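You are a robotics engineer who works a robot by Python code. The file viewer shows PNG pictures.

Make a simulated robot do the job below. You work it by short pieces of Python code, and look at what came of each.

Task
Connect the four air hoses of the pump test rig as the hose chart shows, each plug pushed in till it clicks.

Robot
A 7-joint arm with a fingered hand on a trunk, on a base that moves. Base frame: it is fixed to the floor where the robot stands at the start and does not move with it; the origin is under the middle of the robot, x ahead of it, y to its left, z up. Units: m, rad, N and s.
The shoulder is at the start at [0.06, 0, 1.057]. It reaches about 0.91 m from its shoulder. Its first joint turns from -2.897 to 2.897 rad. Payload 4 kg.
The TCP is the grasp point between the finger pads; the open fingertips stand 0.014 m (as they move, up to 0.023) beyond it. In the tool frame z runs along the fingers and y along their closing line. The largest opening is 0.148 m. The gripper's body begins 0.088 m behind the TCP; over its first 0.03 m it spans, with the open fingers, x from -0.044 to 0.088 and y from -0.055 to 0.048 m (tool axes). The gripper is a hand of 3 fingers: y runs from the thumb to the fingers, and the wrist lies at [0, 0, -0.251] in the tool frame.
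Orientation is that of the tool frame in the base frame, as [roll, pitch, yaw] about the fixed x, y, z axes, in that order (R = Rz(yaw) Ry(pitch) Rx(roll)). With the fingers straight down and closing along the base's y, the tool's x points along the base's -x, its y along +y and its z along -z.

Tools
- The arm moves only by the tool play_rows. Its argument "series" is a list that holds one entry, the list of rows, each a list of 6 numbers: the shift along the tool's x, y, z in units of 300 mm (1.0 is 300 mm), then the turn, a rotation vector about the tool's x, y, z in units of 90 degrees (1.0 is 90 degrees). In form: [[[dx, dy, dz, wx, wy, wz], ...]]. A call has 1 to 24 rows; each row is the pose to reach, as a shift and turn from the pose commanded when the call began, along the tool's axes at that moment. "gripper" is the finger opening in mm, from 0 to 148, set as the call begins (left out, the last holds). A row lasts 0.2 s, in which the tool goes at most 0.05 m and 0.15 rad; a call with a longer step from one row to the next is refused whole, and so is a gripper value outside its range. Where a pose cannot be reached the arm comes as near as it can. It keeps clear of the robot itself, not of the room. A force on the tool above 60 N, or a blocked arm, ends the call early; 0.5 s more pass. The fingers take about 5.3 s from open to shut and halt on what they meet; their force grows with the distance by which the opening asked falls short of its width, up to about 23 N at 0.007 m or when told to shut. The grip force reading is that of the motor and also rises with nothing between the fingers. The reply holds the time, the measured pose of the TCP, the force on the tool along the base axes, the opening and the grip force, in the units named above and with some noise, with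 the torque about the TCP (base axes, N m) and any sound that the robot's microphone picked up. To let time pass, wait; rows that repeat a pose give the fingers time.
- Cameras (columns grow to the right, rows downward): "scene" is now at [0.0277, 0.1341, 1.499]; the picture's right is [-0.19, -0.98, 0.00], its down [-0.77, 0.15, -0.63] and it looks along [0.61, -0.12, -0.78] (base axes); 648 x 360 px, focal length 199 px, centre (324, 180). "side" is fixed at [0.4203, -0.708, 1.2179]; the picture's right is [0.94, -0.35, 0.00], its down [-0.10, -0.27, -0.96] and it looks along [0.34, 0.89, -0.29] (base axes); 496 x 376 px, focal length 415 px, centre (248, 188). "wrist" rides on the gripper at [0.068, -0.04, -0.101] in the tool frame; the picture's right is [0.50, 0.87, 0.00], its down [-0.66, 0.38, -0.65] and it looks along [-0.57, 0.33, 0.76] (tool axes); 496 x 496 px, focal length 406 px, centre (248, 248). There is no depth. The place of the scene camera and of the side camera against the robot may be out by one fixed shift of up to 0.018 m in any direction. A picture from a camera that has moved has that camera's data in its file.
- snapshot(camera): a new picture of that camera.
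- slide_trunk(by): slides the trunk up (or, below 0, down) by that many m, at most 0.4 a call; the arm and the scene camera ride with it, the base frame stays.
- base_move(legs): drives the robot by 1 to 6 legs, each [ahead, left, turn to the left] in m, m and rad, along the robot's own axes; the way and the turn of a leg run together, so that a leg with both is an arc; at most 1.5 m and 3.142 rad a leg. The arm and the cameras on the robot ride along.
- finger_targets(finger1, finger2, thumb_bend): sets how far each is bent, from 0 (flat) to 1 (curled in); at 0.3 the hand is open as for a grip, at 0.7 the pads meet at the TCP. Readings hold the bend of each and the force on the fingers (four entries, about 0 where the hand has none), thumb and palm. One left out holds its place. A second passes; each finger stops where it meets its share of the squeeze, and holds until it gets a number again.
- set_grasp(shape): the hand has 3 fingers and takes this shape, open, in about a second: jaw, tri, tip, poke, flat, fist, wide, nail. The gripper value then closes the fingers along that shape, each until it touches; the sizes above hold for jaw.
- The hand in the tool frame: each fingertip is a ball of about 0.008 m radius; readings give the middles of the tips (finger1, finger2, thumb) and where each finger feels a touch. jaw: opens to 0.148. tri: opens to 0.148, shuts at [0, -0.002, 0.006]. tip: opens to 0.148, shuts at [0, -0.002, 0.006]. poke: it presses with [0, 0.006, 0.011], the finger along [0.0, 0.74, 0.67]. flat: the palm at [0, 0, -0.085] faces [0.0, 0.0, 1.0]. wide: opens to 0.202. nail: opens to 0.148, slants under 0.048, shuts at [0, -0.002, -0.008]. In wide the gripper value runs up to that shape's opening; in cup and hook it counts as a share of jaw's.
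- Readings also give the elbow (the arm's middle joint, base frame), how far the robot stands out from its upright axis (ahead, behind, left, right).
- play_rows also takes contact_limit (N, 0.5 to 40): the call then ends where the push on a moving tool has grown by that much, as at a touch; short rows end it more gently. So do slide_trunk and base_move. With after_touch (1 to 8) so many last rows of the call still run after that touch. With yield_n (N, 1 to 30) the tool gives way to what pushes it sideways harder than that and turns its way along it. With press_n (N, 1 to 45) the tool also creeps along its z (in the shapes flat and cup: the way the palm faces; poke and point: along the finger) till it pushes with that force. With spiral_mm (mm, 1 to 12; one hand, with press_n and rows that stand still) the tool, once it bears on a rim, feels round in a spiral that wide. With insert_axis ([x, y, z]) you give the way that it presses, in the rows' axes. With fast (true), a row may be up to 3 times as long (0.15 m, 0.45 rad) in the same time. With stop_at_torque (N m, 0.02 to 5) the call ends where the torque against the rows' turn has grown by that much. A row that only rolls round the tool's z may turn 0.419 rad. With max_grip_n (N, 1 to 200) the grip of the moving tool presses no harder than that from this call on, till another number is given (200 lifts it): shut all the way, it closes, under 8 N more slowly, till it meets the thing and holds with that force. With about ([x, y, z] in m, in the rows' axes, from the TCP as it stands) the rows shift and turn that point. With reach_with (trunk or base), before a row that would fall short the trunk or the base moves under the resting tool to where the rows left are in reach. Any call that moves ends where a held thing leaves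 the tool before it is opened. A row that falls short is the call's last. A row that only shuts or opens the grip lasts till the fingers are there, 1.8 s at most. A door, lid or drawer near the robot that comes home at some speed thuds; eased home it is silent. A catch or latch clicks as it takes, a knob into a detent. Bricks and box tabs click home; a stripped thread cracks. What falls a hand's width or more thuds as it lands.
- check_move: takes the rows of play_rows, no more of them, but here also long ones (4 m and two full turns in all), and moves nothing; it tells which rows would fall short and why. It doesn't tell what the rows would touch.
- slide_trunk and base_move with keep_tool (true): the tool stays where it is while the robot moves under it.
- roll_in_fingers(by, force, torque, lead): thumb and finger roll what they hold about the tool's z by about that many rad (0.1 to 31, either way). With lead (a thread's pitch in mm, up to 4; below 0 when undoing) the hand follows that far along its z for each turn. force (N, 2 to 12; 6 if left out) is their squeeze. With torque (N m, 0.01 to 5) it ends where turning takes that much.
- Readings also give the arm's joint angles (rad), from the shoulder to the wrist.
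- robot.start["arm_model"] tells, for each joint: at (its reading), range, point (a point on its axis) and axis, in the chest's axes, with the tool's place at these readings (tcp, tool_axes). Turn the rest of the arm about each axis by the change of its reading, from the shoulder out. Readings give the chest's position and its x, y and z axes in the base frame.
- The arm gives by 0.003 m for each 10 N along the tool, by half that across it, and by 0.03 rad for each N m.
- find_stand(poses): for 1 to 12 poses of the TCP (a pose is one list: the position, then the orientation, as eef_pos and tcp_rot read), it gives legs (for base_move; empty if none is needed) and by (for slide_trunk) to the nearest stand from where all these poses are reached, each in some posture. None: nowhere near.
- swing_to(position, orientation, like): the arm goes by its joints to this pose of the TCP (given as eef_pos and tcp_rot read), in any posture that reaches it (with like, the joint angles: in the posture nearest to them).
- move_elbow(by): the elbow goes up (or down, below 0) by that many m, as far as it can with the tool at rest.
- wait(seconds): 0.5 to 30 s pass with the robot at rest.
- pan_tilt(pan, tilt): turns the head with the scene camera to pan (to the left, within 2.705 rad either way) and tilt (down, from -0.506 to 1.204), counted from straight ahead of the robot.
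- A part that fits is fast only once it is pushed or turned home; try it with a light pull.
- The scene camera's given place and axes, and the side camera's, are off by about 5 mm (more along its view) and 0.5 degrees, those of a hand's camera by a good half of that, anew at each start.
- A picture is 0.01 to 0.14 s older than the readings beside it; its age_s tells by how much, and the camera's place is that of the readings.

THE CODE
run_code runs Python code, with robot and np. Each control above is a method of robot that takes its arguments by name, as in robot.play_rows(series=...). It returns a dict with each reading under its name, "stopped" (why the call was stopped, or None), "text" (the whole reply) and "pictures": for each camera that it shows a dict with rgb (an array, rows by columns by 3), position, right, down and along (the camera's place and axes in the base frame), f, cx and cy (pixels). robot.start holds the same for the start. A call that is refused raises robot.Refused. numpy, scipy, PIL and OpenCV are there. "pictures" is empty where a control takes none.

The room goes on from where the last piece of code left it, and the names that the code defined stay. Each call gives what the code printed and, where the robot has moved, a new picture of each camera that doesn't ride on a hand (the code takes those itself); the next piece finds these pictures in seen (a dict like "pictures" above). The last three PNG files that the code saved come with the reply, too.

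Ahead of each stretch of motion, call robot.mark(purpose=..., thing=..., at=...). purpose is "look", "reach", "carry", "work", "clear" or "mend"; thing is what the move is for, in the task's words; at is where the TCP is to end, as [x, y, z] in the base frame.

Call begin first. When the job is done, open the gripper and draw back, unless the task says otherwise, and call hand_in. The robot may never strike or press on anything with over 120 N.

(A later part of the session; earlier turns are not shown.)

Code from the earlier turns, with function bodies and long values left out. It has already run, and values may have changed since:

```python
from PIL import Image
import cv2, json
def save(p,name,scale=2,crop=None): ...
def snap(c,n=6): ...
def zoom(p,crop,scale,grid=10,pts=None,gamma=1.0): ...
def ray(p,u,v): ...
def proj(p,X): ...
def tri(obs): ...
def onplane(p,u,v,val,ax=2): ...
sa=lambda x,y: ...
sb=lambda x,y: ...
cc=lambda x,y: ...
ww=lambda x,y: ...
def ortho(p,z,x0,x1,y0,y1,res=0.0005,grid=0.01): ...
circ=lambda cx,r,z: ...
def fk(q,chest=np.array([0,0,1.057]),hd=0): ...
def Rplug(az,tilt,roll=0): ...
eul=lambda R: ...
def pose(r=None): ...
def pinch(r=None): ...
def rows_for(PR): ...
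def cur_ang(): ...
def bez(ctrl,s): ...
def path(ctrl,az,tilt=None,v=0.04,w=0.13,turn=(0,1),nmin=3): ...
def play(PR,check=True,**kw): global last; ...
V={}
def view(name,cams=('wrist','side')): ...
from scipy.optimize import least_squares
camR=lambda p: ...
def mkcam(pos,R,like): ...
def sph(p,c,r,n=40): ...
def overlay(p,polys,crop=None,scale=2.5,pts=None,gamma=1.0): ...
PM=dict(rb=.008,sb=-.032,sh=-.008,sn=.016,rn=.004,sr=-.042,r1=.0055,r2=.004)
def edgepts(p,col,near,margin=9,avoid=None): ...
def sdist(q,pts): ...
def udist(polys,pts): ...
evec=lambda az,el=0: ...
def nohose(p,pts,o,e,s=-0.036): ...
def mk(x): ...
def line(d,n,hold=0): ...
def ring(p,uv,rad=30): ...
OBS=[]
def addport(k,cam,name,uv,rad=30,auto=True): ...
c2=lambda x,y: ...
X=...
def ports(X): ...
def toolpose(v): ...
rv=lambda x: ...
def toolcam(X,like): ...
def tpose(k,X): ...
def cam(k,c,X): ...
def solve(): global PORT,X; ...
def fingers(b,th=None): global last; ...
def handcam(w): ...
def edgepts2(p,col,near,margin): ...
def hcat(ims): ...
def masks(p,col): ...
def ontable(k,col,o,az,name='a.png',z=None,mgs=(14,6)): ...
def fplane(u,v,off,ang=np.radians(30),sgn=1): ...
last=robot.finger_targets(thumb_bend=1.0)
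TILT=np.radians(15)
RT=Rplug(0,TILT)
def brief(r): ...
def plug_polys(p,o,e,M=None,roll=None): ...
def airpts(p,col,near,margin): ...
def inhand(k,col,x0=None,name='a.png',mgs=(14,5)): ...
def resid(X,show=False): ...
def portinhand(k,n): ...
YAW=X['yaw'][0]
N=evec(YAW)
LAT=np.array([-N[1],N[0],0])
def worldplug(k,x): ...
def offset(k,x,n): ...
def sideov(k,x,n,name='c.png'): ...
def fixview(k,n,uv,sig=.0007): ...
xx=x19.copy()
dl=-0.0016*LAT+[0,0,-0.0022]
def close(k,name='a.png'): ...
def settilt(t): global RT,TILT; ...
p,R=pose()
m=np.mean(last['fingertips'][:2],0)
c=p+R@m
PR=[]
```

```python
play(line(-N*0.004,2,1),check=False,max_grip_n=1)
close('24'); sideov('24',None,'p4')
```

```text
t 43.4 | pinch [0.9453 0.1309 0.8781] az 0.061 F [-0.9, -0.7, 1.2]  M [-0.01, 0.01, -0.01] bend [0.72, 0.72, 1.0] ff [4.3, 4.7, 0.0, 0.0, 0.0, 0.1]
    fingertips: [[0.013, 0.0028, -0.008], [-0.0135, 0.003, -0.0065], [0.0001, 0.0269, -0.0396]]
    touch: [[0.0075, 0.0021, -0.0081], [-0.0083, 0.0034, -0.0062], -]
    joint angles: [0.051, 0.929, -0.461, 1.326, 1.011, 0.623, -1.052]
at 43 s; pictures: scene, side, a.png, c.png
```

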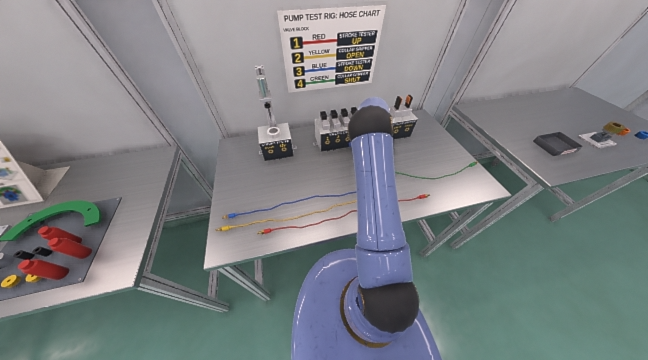

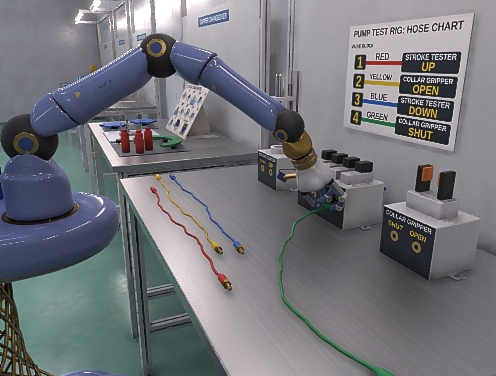

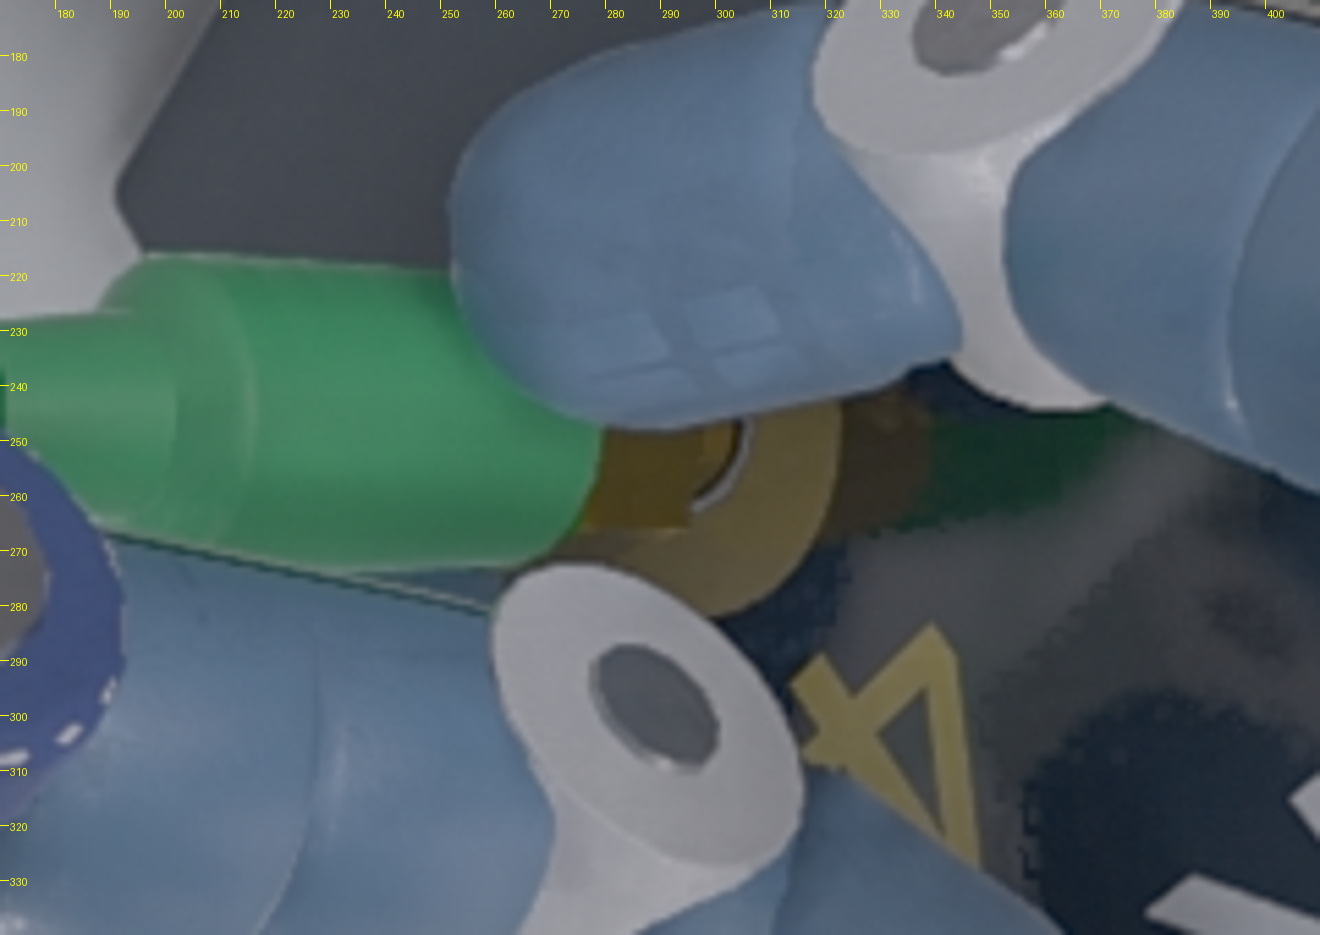

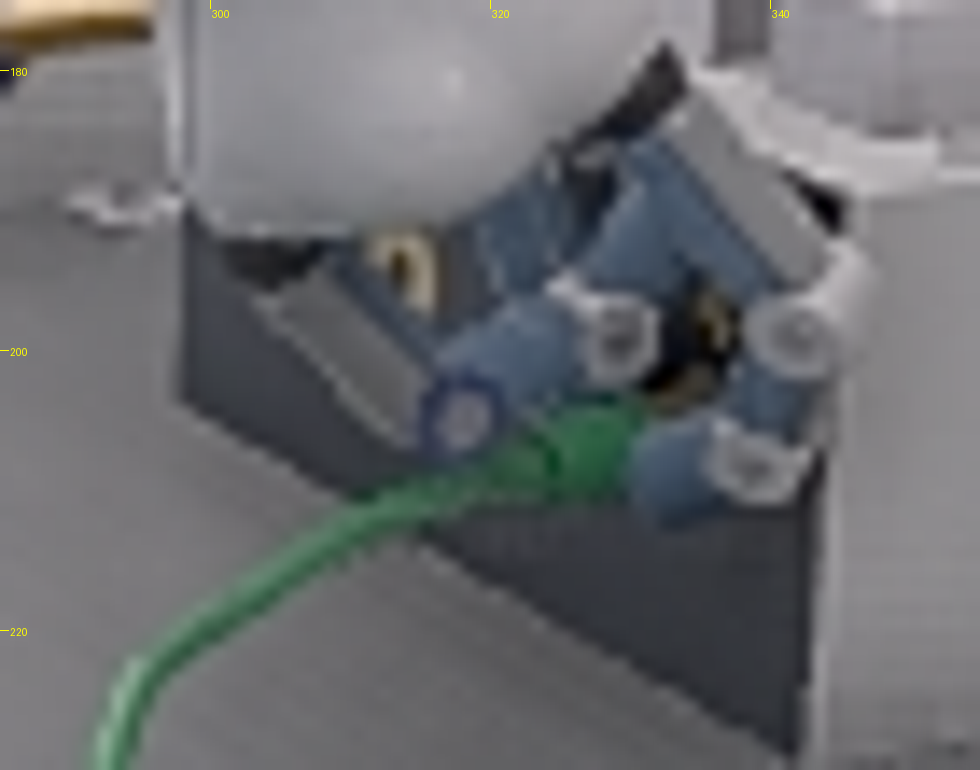

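```python
fingers(1.0)
close('25'); 
```

```text
t 44.3 | pinch [0.9451 0.1309 0.8779] az 0.061 F [-1.1, -1.0, 2.0] [-0.14, -0.88, 2.22] M [0.02, -0.04, 0.02] bend [0.72, 0.72, 1.0] ff [4.3, 4.7, 0.0, 0.1, 0.0, 0.0]
    fingertips: [[0.0121, 0.0043, -0.0085], [-0.0135, 0.003, -0.0065], [0.0001, 0.0269, -0.0396]]
    touch: [[0.007, 0.004, -0.0075], [-0.008, 0.0031, -0.007], -]
    joint angles: [0.051, 0.929, -0.461, 1.326, 1.009, 0.625, -1.051]
grip 4.2 0.0274
at 44 s; pictures: scene, side, a.png
```

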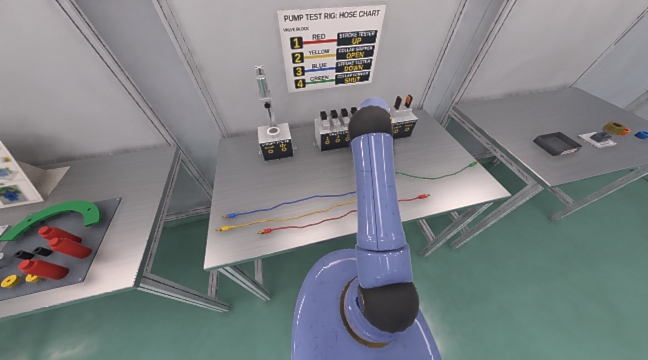

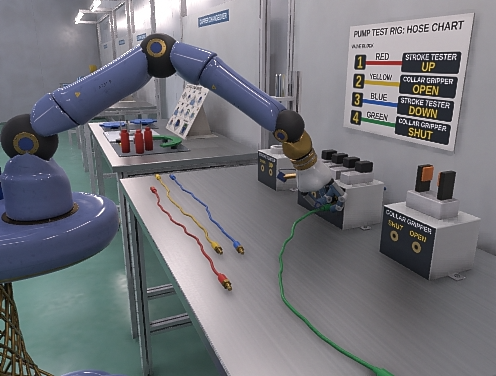

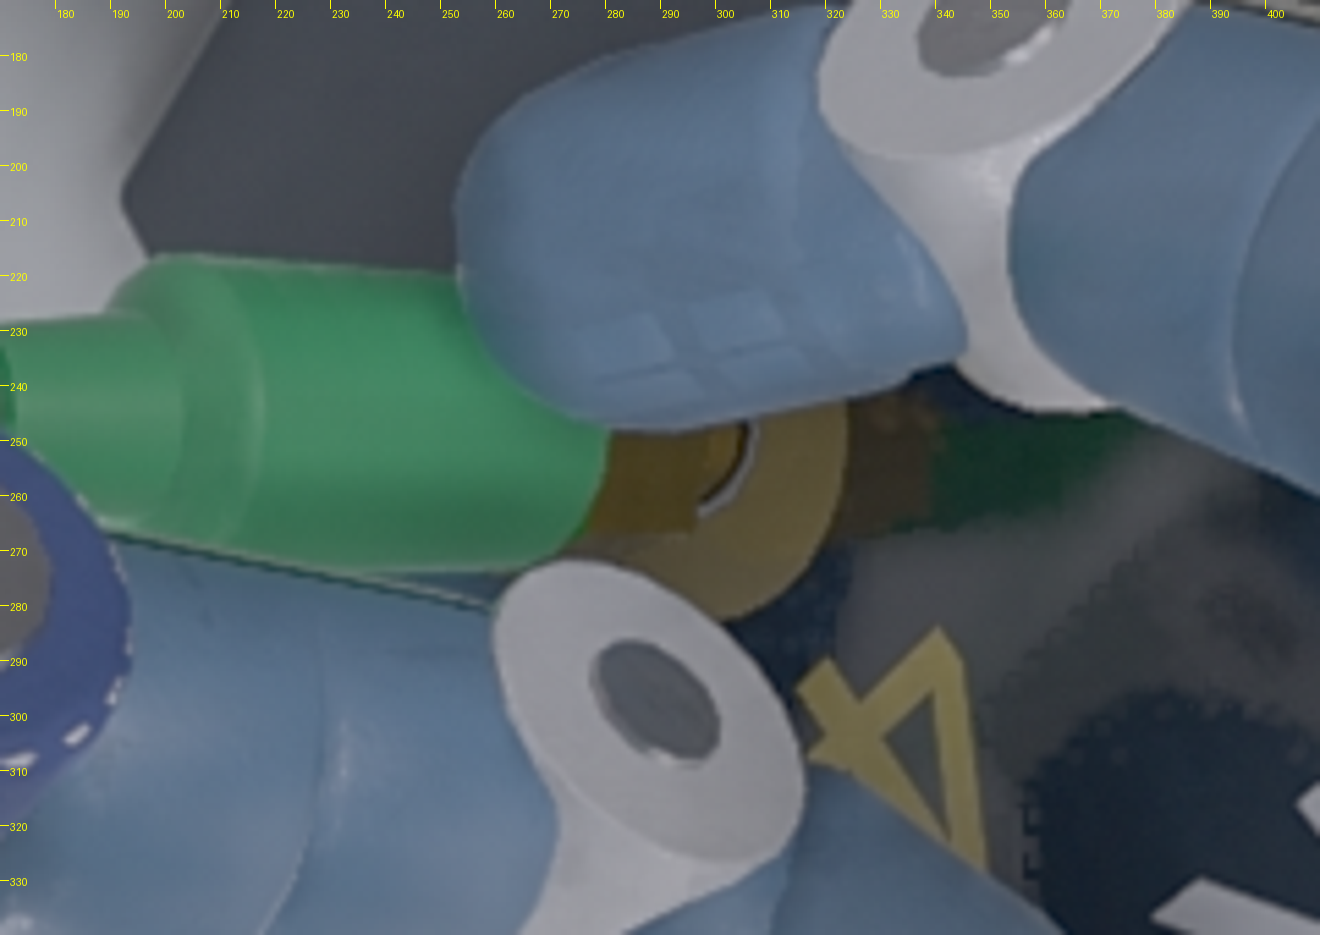

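```python
play(line(-N*0.007,3,1),check=False)
close('26'); sideov('26',None,'p4')
```

```text
t 45.2 | pinch [0.9407 0.1305 0.878 ] az 0.061 F [4.2, -0.7, 0.5]  M [0.03, 0.04, -0.01] bend [0.72, 0.71, 1.0] ff [3.3, 4.4, 0.0, 0.0, 0.0, 0.1]
    fingertips: [[0.0134, 0.0055, -0.0068], [-0.0145, 0.0047, -0.0053], [0.0001, 0.0269, -0.0396]]
    touch: [[0.0073, 0.0055, -0.0072], [-0.0083, 0.0056, -0.0056], -]
    joint angles: [0.054, 0.913, -0.452, 1.356, 1.016, 0.613, -1.072]
at 45 s; pictures: scene, side, a.png, c.png
```

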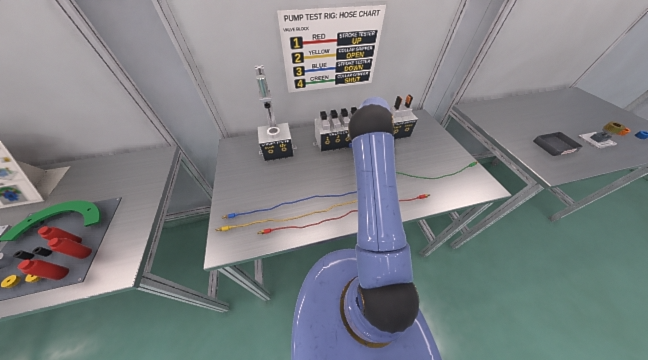

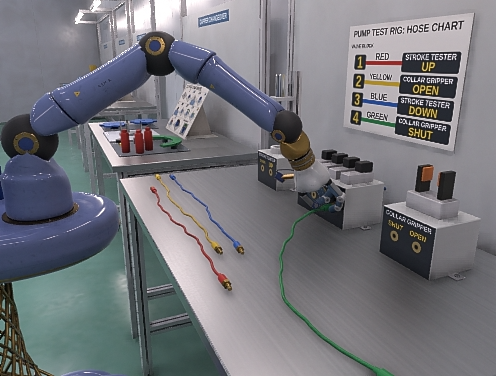

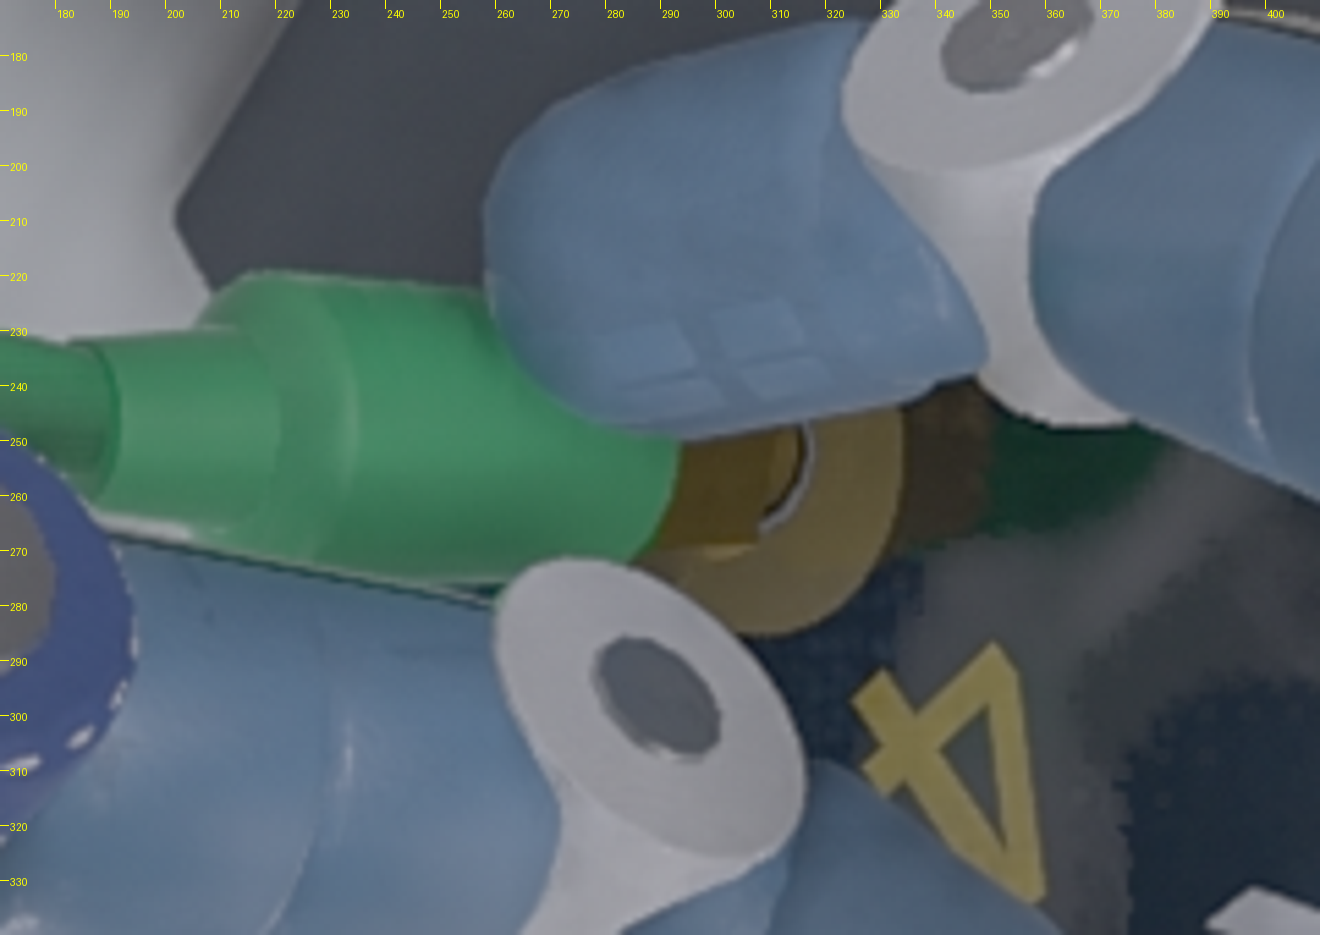

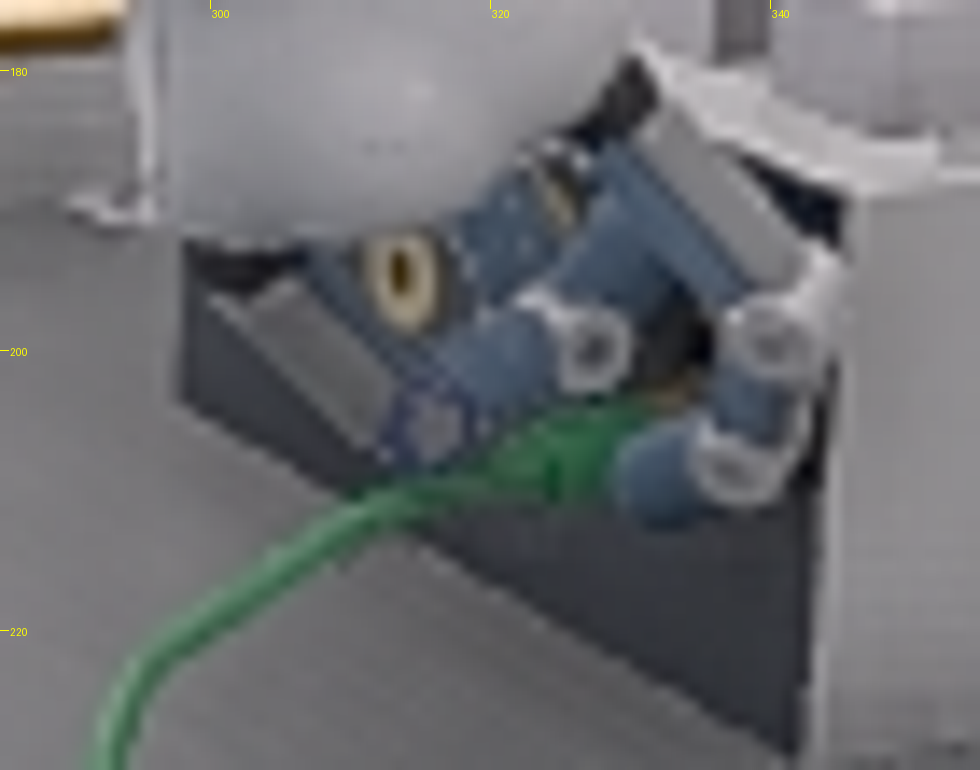

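```python
print(V['23']['r'].keys())
play(line(-N*0.024,6,0),check=False)
close('27'); sideov('27',None,'p4')
```

```text
dict_keys(['stopped', 'text', 'time', 'eef_pos', 'tcp_rot', 'force', 'moment', 'grip_width', 'grip_force', 'shape', 'bend', 'finger forces', 'fingertips', 'touch', 'joint angles', 'elbow', "joints allow a turn about the tool's z of", 'trunk travel left (down, up)', 'robot x, y, heading', 'stands out', 'chest position', 'chest axes', 'head pan, tilt', 'pictures'])
t 46.9 | pinch [0.914  0.129  0.8768] az 0.061 F [0.6, 0.1, -0.2]  M [0.02, -0.01, 0.03] bend [0.73, 0.73, 1.0] ff [0.9, 1.1, 0.0, 0.0, 0.1, 0.0]
    fingertips: [[0.0111, 0.0041, -0.0078], [-0.0114, 0.0033, -0.0083], [0.0001, 0.0269, -0.0396]]
    touch: [[0.0042, 0.004, -0.0076], [-0.0037, 0.0038, -0.0074], -]
    joint angles: [0.073, 0.841, -0.415, 1.484, 1.044, 0.56, -1.161]
at 47 s; pictures: scene, side, a.png, c.png
```

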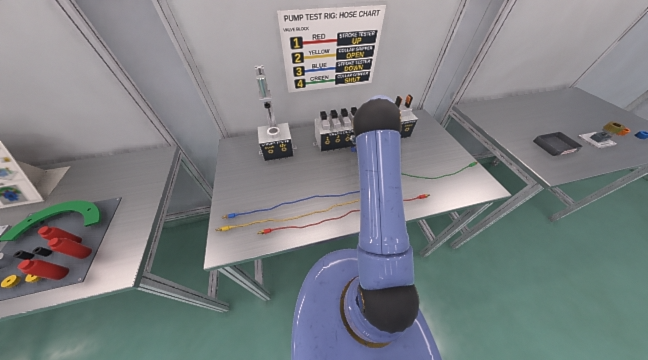

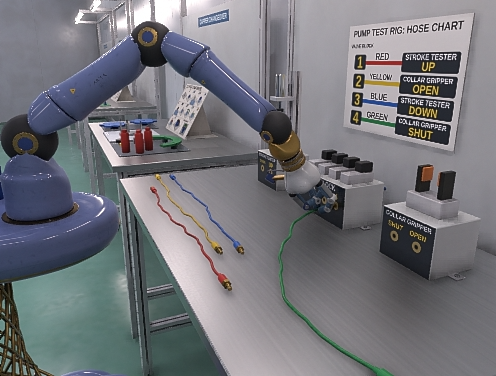

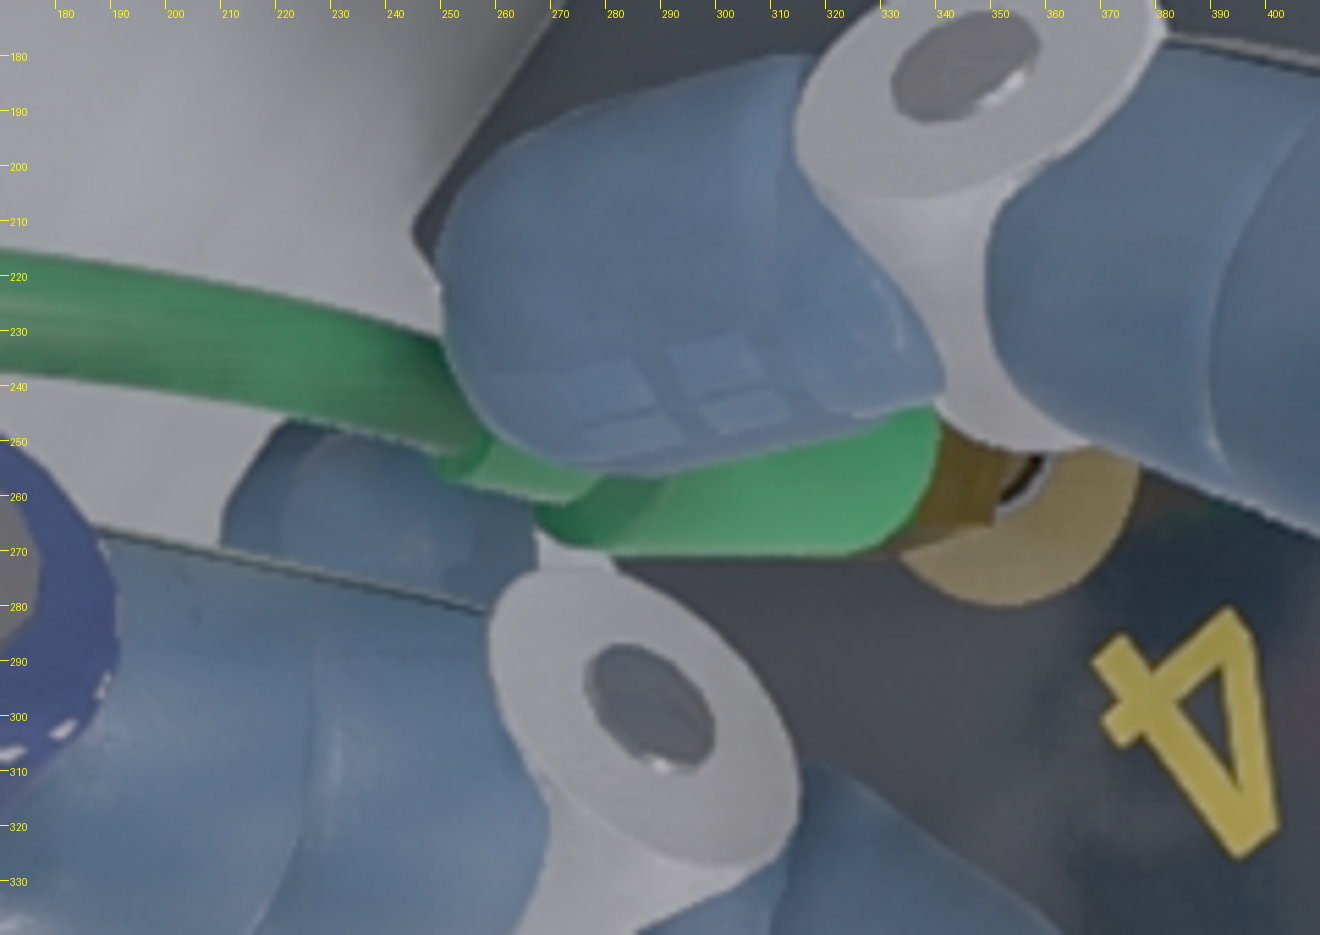

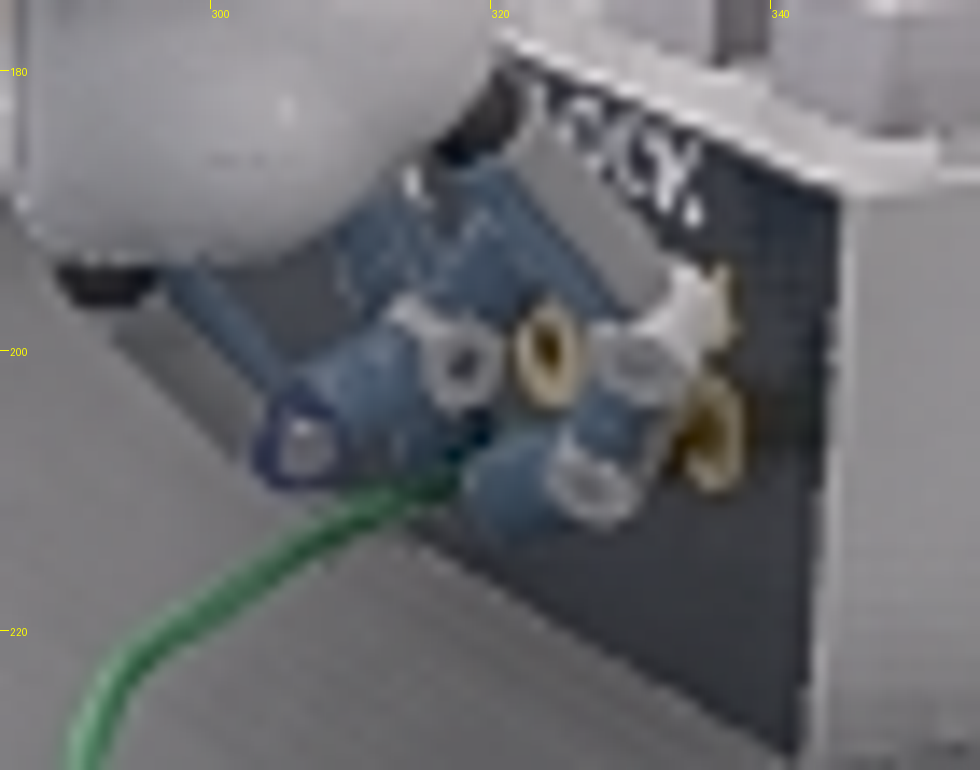

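```python
play(line(N*0.001,1),check=False,max_grip_n=200)
fingers(1.0)
play(line(N*0.018,8),check=False,contact_limit=18.0)
close('28'); sideov('28',None,'p4')
```

```text
t 47.6 | pinch [0.9138 0.1289 0.8768] az 0.061 F [-0.2, -0.1, -0.7]  M [-0.01, 0.02, 0.02] bend [0.73, 0.73, 1.0] ff [0.4, 0.8, 0.0, 0.0, 0.0, 0.0]
    fingertips: [[0.0111, 0.0041, -0.0078], [-0.0112, 0.004, -0.0069], [0.0, 0.0277, -0.0418]]
    touch: [[0.0036, 0.0043, -0.0073], [-0.0038, 0.0042, -0.0072], -]
    joint angles: [0.073, 0.841, -0.415, 1.484, 1.044, 0.56, -1.161]
t 48.5 | pinch [0.9142 0.1289 0.8767] az 0.061 F [2.0, 0.1, 0.0] [0.87, -0.17, -0.1] M [-0.02, 0.0, -0.01] bend [0.74, 0.73, 1.0] ff [7.4, 6.5, 0.0, 0.0, 0.1, 0.0]
    fingertips: [[0.01, 0.0022, -0.0084], [-0.0079, 0.0012, -0.006], [0.0005, 0.0267, -0.0409]]
    touch: [[0.0034, 0.003, -0.0041], [-0.0039, 0.0035, -0.0061], -]
    joint angles: [0.072, 0.843, -0.415, 1.482, 1.042, 0.562, -1.159]
grip 6.7 0.0273
t 50.5 | pinch [0.9273 0.1273 0.8768] az 0.057 F [-14.9, -1.2, 1.0]  M [0.05, -0.06, -0.03] bend [0.76, 0.75, 1.0] ff [11.7, 12.5, 0.1, 0.0, 0.0, 0.1]
    fingertips: [[0.0094, -0.0042, -0.0129], [-0.0087, -0.0055, -0.0089], [0.0001, 0.0273, -0.0424]]
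    touch: [[0.0033, -0.0033, -0.0066], [-0.0047, -0.0021, -0.0079], -]
    joint angles: [0.065, 0.885, -0.435, 1.405, 1.016, 0.593, -1.098]
at 51 s; pictures: scene, side, a.png, c.png
```

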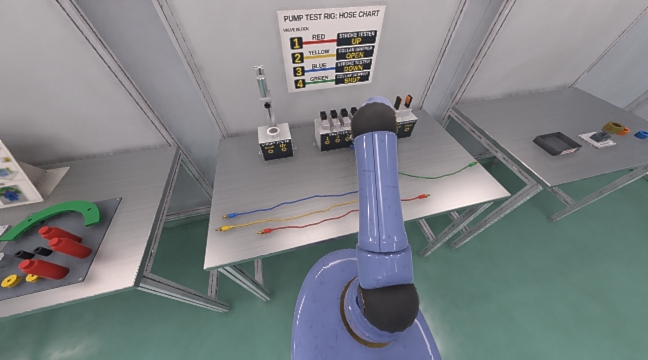

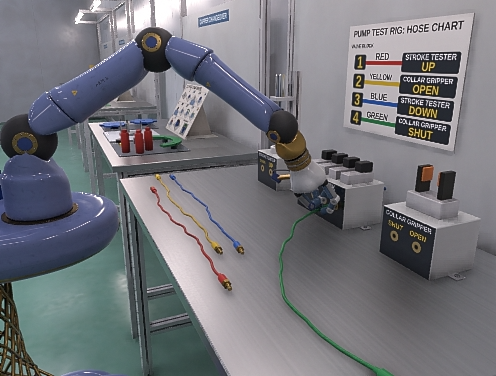

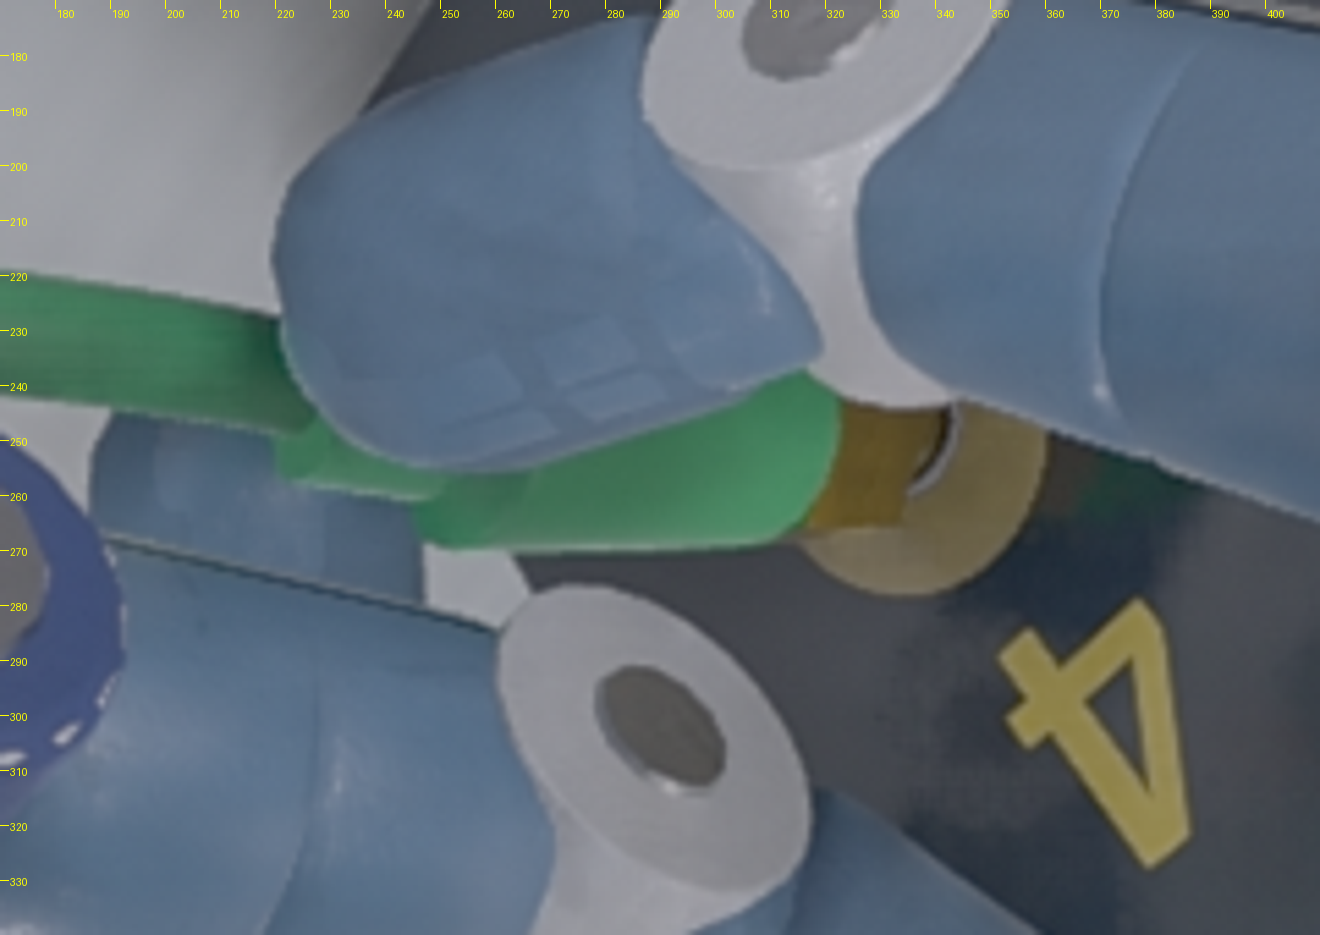

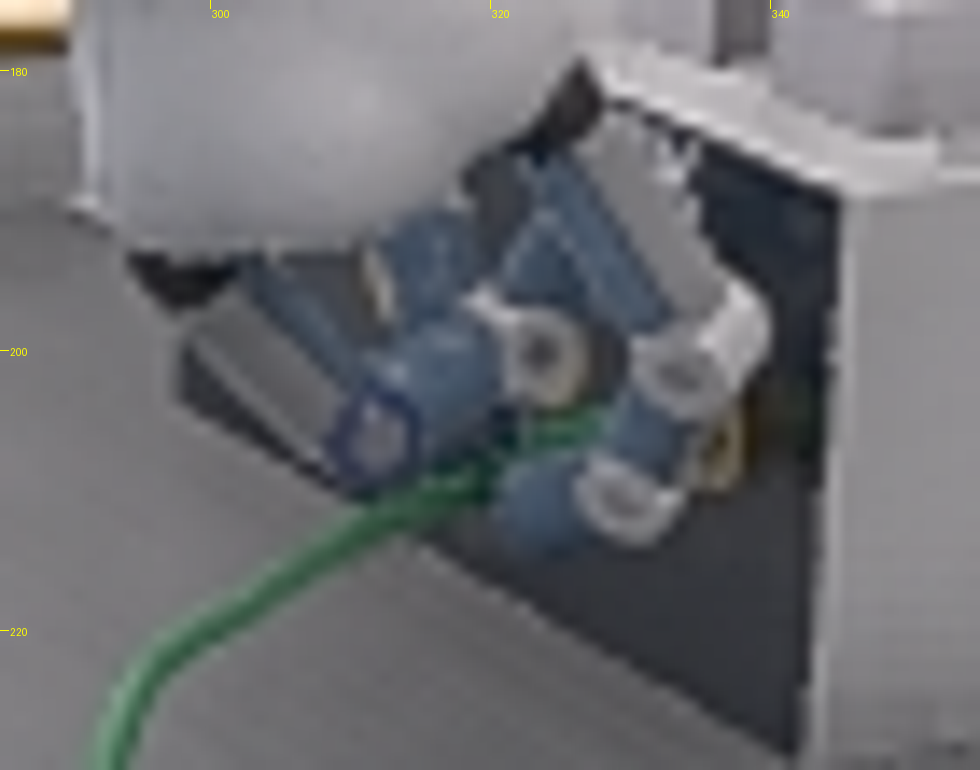

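```python
def circ(c,o,r,n=48):
    t=np.arange(n)*2*np.pi/n; return proj(c,o+r*(np.outer(np.cos(t),LAT)+np.outer(np.sin(t),[0,0,1])))
RR=0.0118
def ringfit(k,n,show=True,free=False):
    "sets the view's small pose error so that the port's ring matches its visible outer edge"
    w=V[k]['wrist']; a=np.asarray(w['rgb'],np.float32); Y=cv2.GaussianBlur(a@np.float32([.3,.59,.11]),(0,0),.6); X['n'+k]=np.zeros(6)
    from scipy.ndimage import map_coordinates as mc
    smp=lambda A,q:mc(A,[q[...,1]-.5,q[...,0]-.5],order=1,mode='nearest'); rr=RR
    for span in (10,5,3):
        c=cam(k,'wrist',X); q=circ(c,PORT[n],rr,72); t=np.roll(q,-1,0)-np.roll(q,1,0); nr=np.c_[t[:,1],-t[:,0]]; nr/=np.linalg.norm(nr,axis=1)[:,None]; nr*=np.sign(((q-q.mean(0))*nr).sum(1))[:,None]
        ss=np.arange(-span,span+.01,.25); pts=[]
        for qq,nn in zip(q,nr):
            L=qq+ss[:,None]*nn; g_=smp(Y,L-nn*.7)-smp(Y,L+nn*.7); yi=smp(a[...,0]-a[...,2],L-2.5*nn); yo=smp(Y,L+2.5*nn)
            g_[(yi<12)|(yo>0.75*smp(Y,L-2.5*nn))|(smp(a[...,2]-a[...,0],L+2.5*nn)>22)]=0; i=g_.argmax()
            if g_[i]>7 and 0<i<len(ss)-1: pts.append(L[i])
        pts=np.array(pts)
        def f(d):
            X['n'+k]=d[:6]; return np.r_[sdist(circ(cam(k,'wrist',X),PORT[n],RR+d[6]),pts)/.4,d[:6]/[.0007,.0007,.0007,.0015,.0015,.0015],d[6]/(.001 if free else 1e-5)]
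        s=least_squares(f,np.r_[X['n'+k],0],x_scale=.001,loss='cauchy' if span<8 else 'soft_l1',f_scale=1.5); f(s.x); rr=RR+s.x[6]
    uv=proj(cam(k,'wrist',X),PORT[n])
    if show: print('ring',k,uv,'shift',s.x[:3],'R %.5f n %d cost %.1f'%(rr,len(pts),s.cost))
    return uv
for k in ['18','19','20','21']: ringfit(k,'p4',free=True)
ringfit('4','up',free=True); ringfit('8','up',free=True)
def seated(k,n,gap,pitch=0,yaw=0,crop=(200,190,400,310),sc=4):
    c=cam(k,'wrist',X); e=evec(YAW+yaw,pitch); return overlay(c,plug_polys(c,PORT[n]-gap*e,e,PM,0.39)[:3]+[circ(c,PORT[n],RR)],crop,sc,gamma=.6)
def vcat(ims):
    o=Image.new('RGB',(max(i.width for i in ims),sum(i.height for i in ims)));y=0
    for i in ims: o.paste(i,(0,y));y+=i.height
    return o
ringfit('27','p4'); ringfit('28','p4')
vcat([hcat([seated(k,'p4',g_) for g_ in (0.003,0.006)]) for k in ('27','28')]).save('a.png')
```

```text
ring 18 [397.7103 280.0031] shift [-0.0001 -0.0003  0.    ] R 0.01109 n 53 cost 4.7
ring 19 [356.7287 276.4873] shift [ 0.0001 -0.0003  0.0004] R 0.01111 n 60 cost 18.1
ring 20 [336.2388 268.6721] shift [-0.0003 -0.0012  0.0001] R 0.01104 n 42 cost 3.4
ring 21 [330.406  263.9275] shift [-0.0004 -0.0006 -0.    ] R 0.01110 n 38 cost 4.7
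ring 4 [375.7029 426.88  ] shift [ 0.0001 -0.0001  0.0005] R 0.01121 n 72 cost 4.8
ring 8 [370.5224 431.2756] shift [ 0.0004 -0.0004  0.0001] R 0.01119 n 72 cost 3.8
ring 27 [349.9405 248.3411] shift [-0.0006 -0.0004  0.0017] R 0.01180 n 24 cost 7.4
ring 28 [332.068  244.4679] shift [-0.0009 -0.0001  0.0014] R 0.01180 n 25 cost 8.6
at 51 s; pictures: a.png
```

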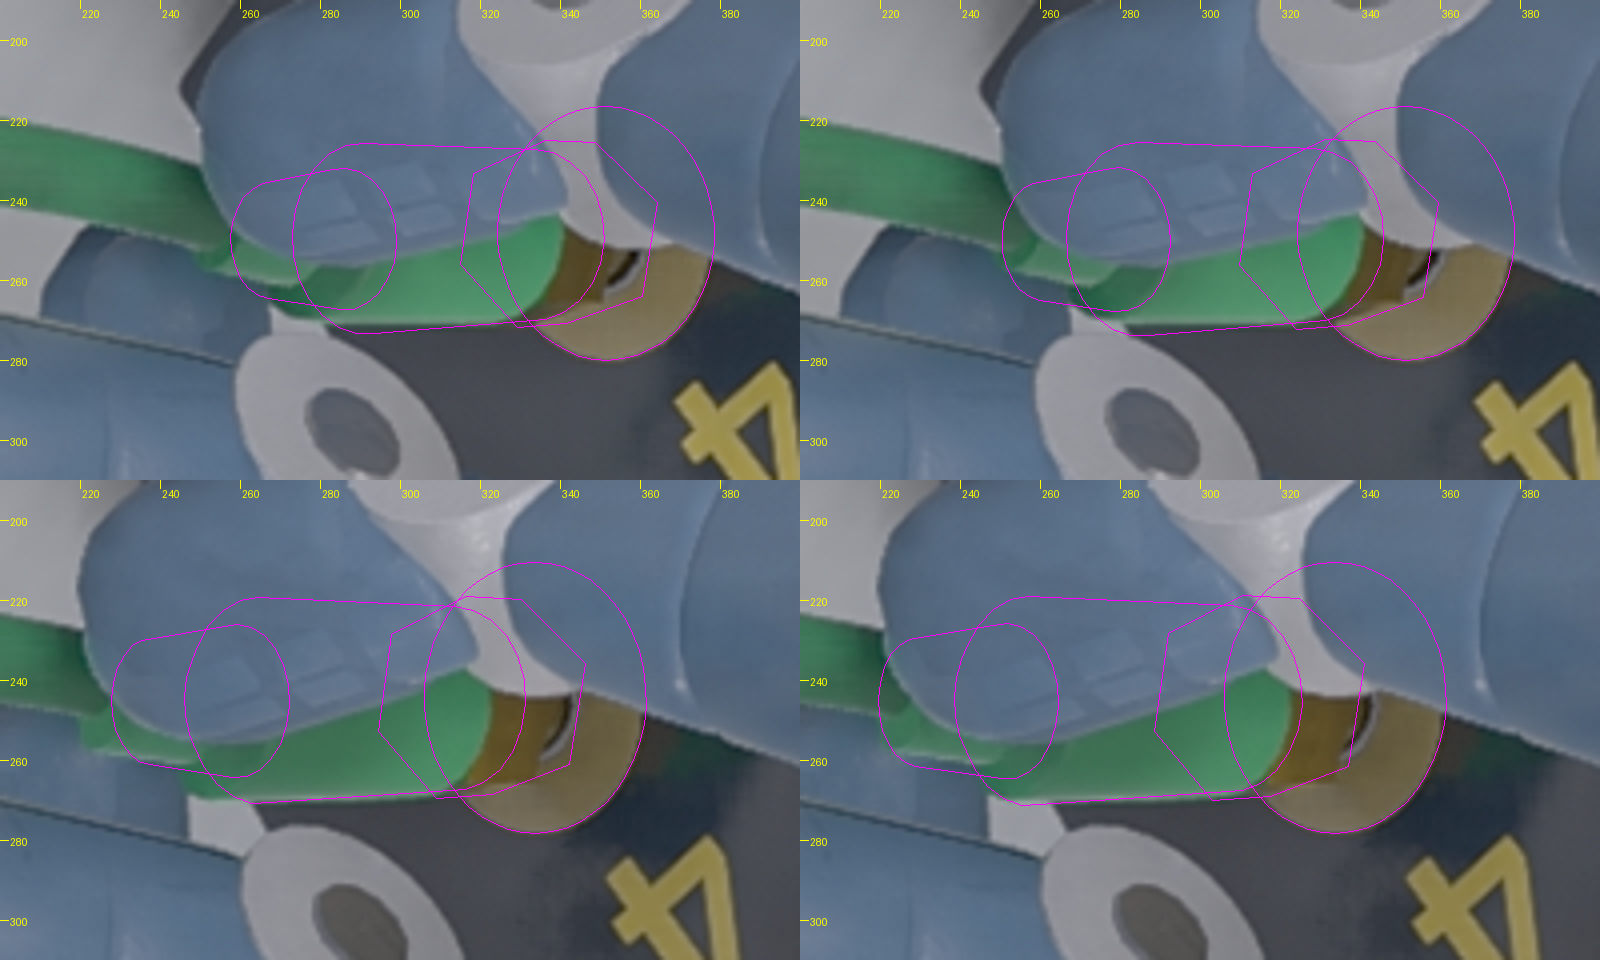

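```python
RR=0.0111
play(line(N*0.014,7),check=False,contact_limit=12.0)
close('29'); sideov('29',None,'p4')
```

```text
t 52.3 | pinch [0.9371 0.1286 0.8778] az 0.058 F [-24.0, -0.2, 0.8]  M [-0.03, -0.12, -0.02] bend [0.77, 0.76, 1.0] ff [16.0, 15.6, 0.0, 0.0, 0.0, 0.1]
    fingertips: [[0.0106, -0.0076, -0.0149], [-0.0081, -0.008, -0.0096], [0.0, 0.0272, -0.0409]]
    touch: [[0.0041, -0.0063, -0.0078], [-0.0062, -0.0049, -0.0088], -]
    joint angles: [0.061, 0.913, -0.445, 1.351, 0.998, 0.614, -1.058]
    heard: snap
at 52 s; pictures: scene, side, a.png, c.png
```

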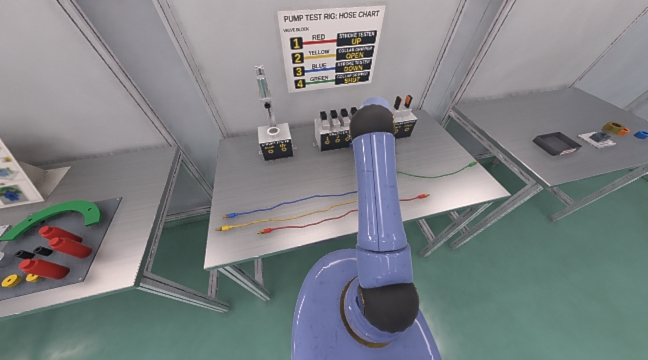

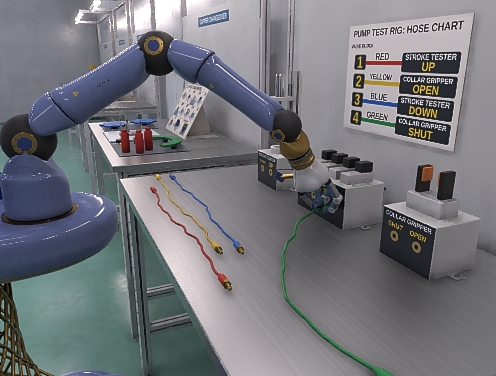

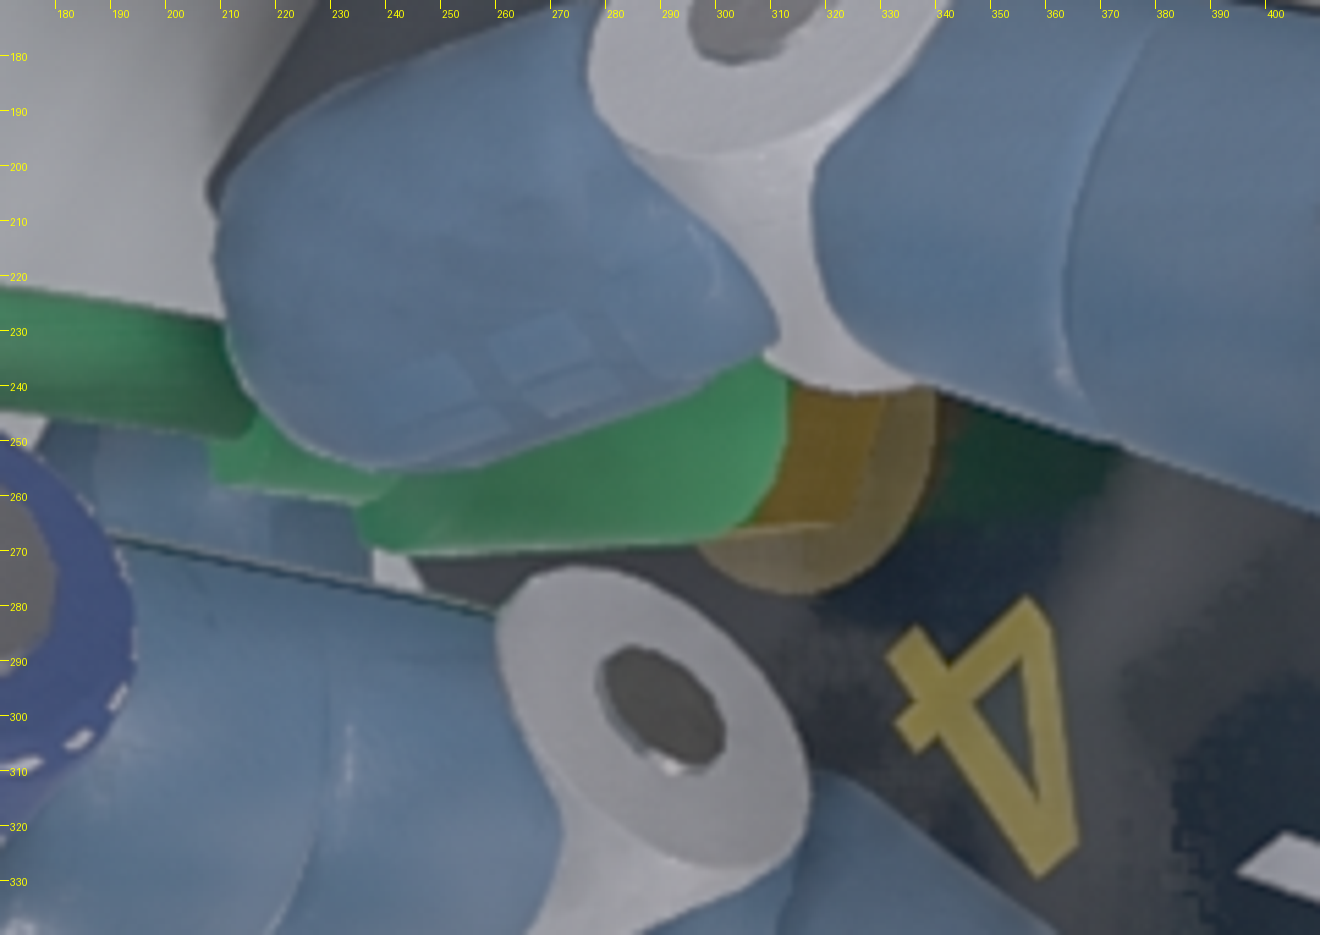

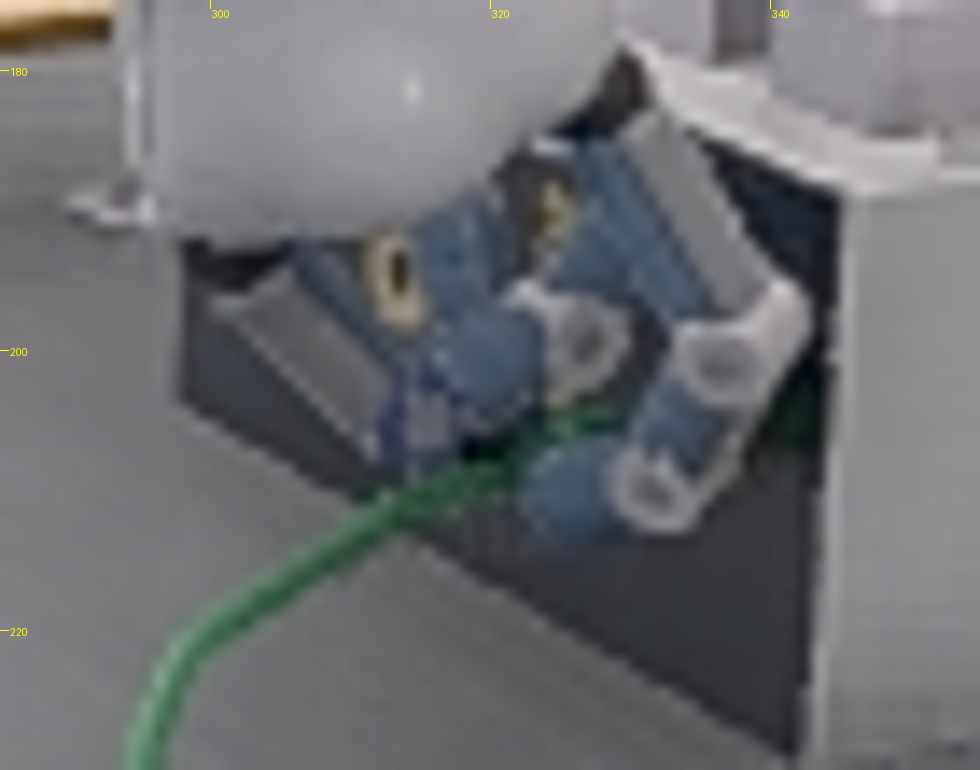

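```python
play(line(-N*0.029,5,1),check=False)
view('30'); ringfit('29','p4'); ringfit('30','p4')
vcat([hcat([seated(k,'p4',g_) for g_ in (0.001,0.002)]) for k in ('29','30')]).save('a.png')
robot.mark(purpose='clear',thing='green hose plug in valve block port 4',at=last['eef_pos'])
fingers(0.63)
v=view('31',('wrist','side','scene')); save(v['wrist'],'b.png',2)
ortho(cam('31','side',X),0.828,0.48,1.0,-0.45,0.8,0.001,0.05).save('c.png')
```

```text
t 53.9 | pinch [0.9203 0.1298 0.8756] az 0.061 F [6.0, 0.5, 0.2]  M [-0.02, 0.05, -0.01] bend [0.74, 0.72, 1.0] ff [5.4, 4.6, 0.0, 0.1, 0.1, 0.0]
    fingertips: [[0.0084, 0.0043, -0.0087], [-0.0105, 0.0049, -0.0042], [0.0001, 0.0281, -0.039]]
    touch: [[0.0022, 0.005, -0.0036], [-0.0052, 0.006, -0.004], -]
    joint angles: [0.059, 0.86, -0.436, 1.457, 1.054, 0.578, -1.15]
ring 29 [312.3948 244.6459] shift [-0.     -0.0003  0.0007] R 0.01110 n 26 cost 2.7
ring 30 [342.1161 251.3558] shift [-0.0001 -0.0002  0.0002] R 0.01110 n 23 cost 1.1
t 55.2 | pinch [0.9178 0.1287 0.8759] az 0.061 F [0.2, -0.2, 0.2] [1.21, -0.02, 0.42] M [0.04, 0.0, 0.0] bend [0.64, 0.63, 1.0] ff [0.1, 0.0, 0.0, 0.0, 0.0, 0.0]
    fingertips: [[0.0184, 0.01, 0.0053], [-0.0177, 0.0098, 0.0058], [0.0, 0.0288, -0.0386]]
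    joint angles: [0.063, 0.855, -0.435, 1.466, 1.056, 0.574, -1.157]
grip 0.1 0.0355
at 55 s; pictures: scene, side, a.png, b.png, c.png
```

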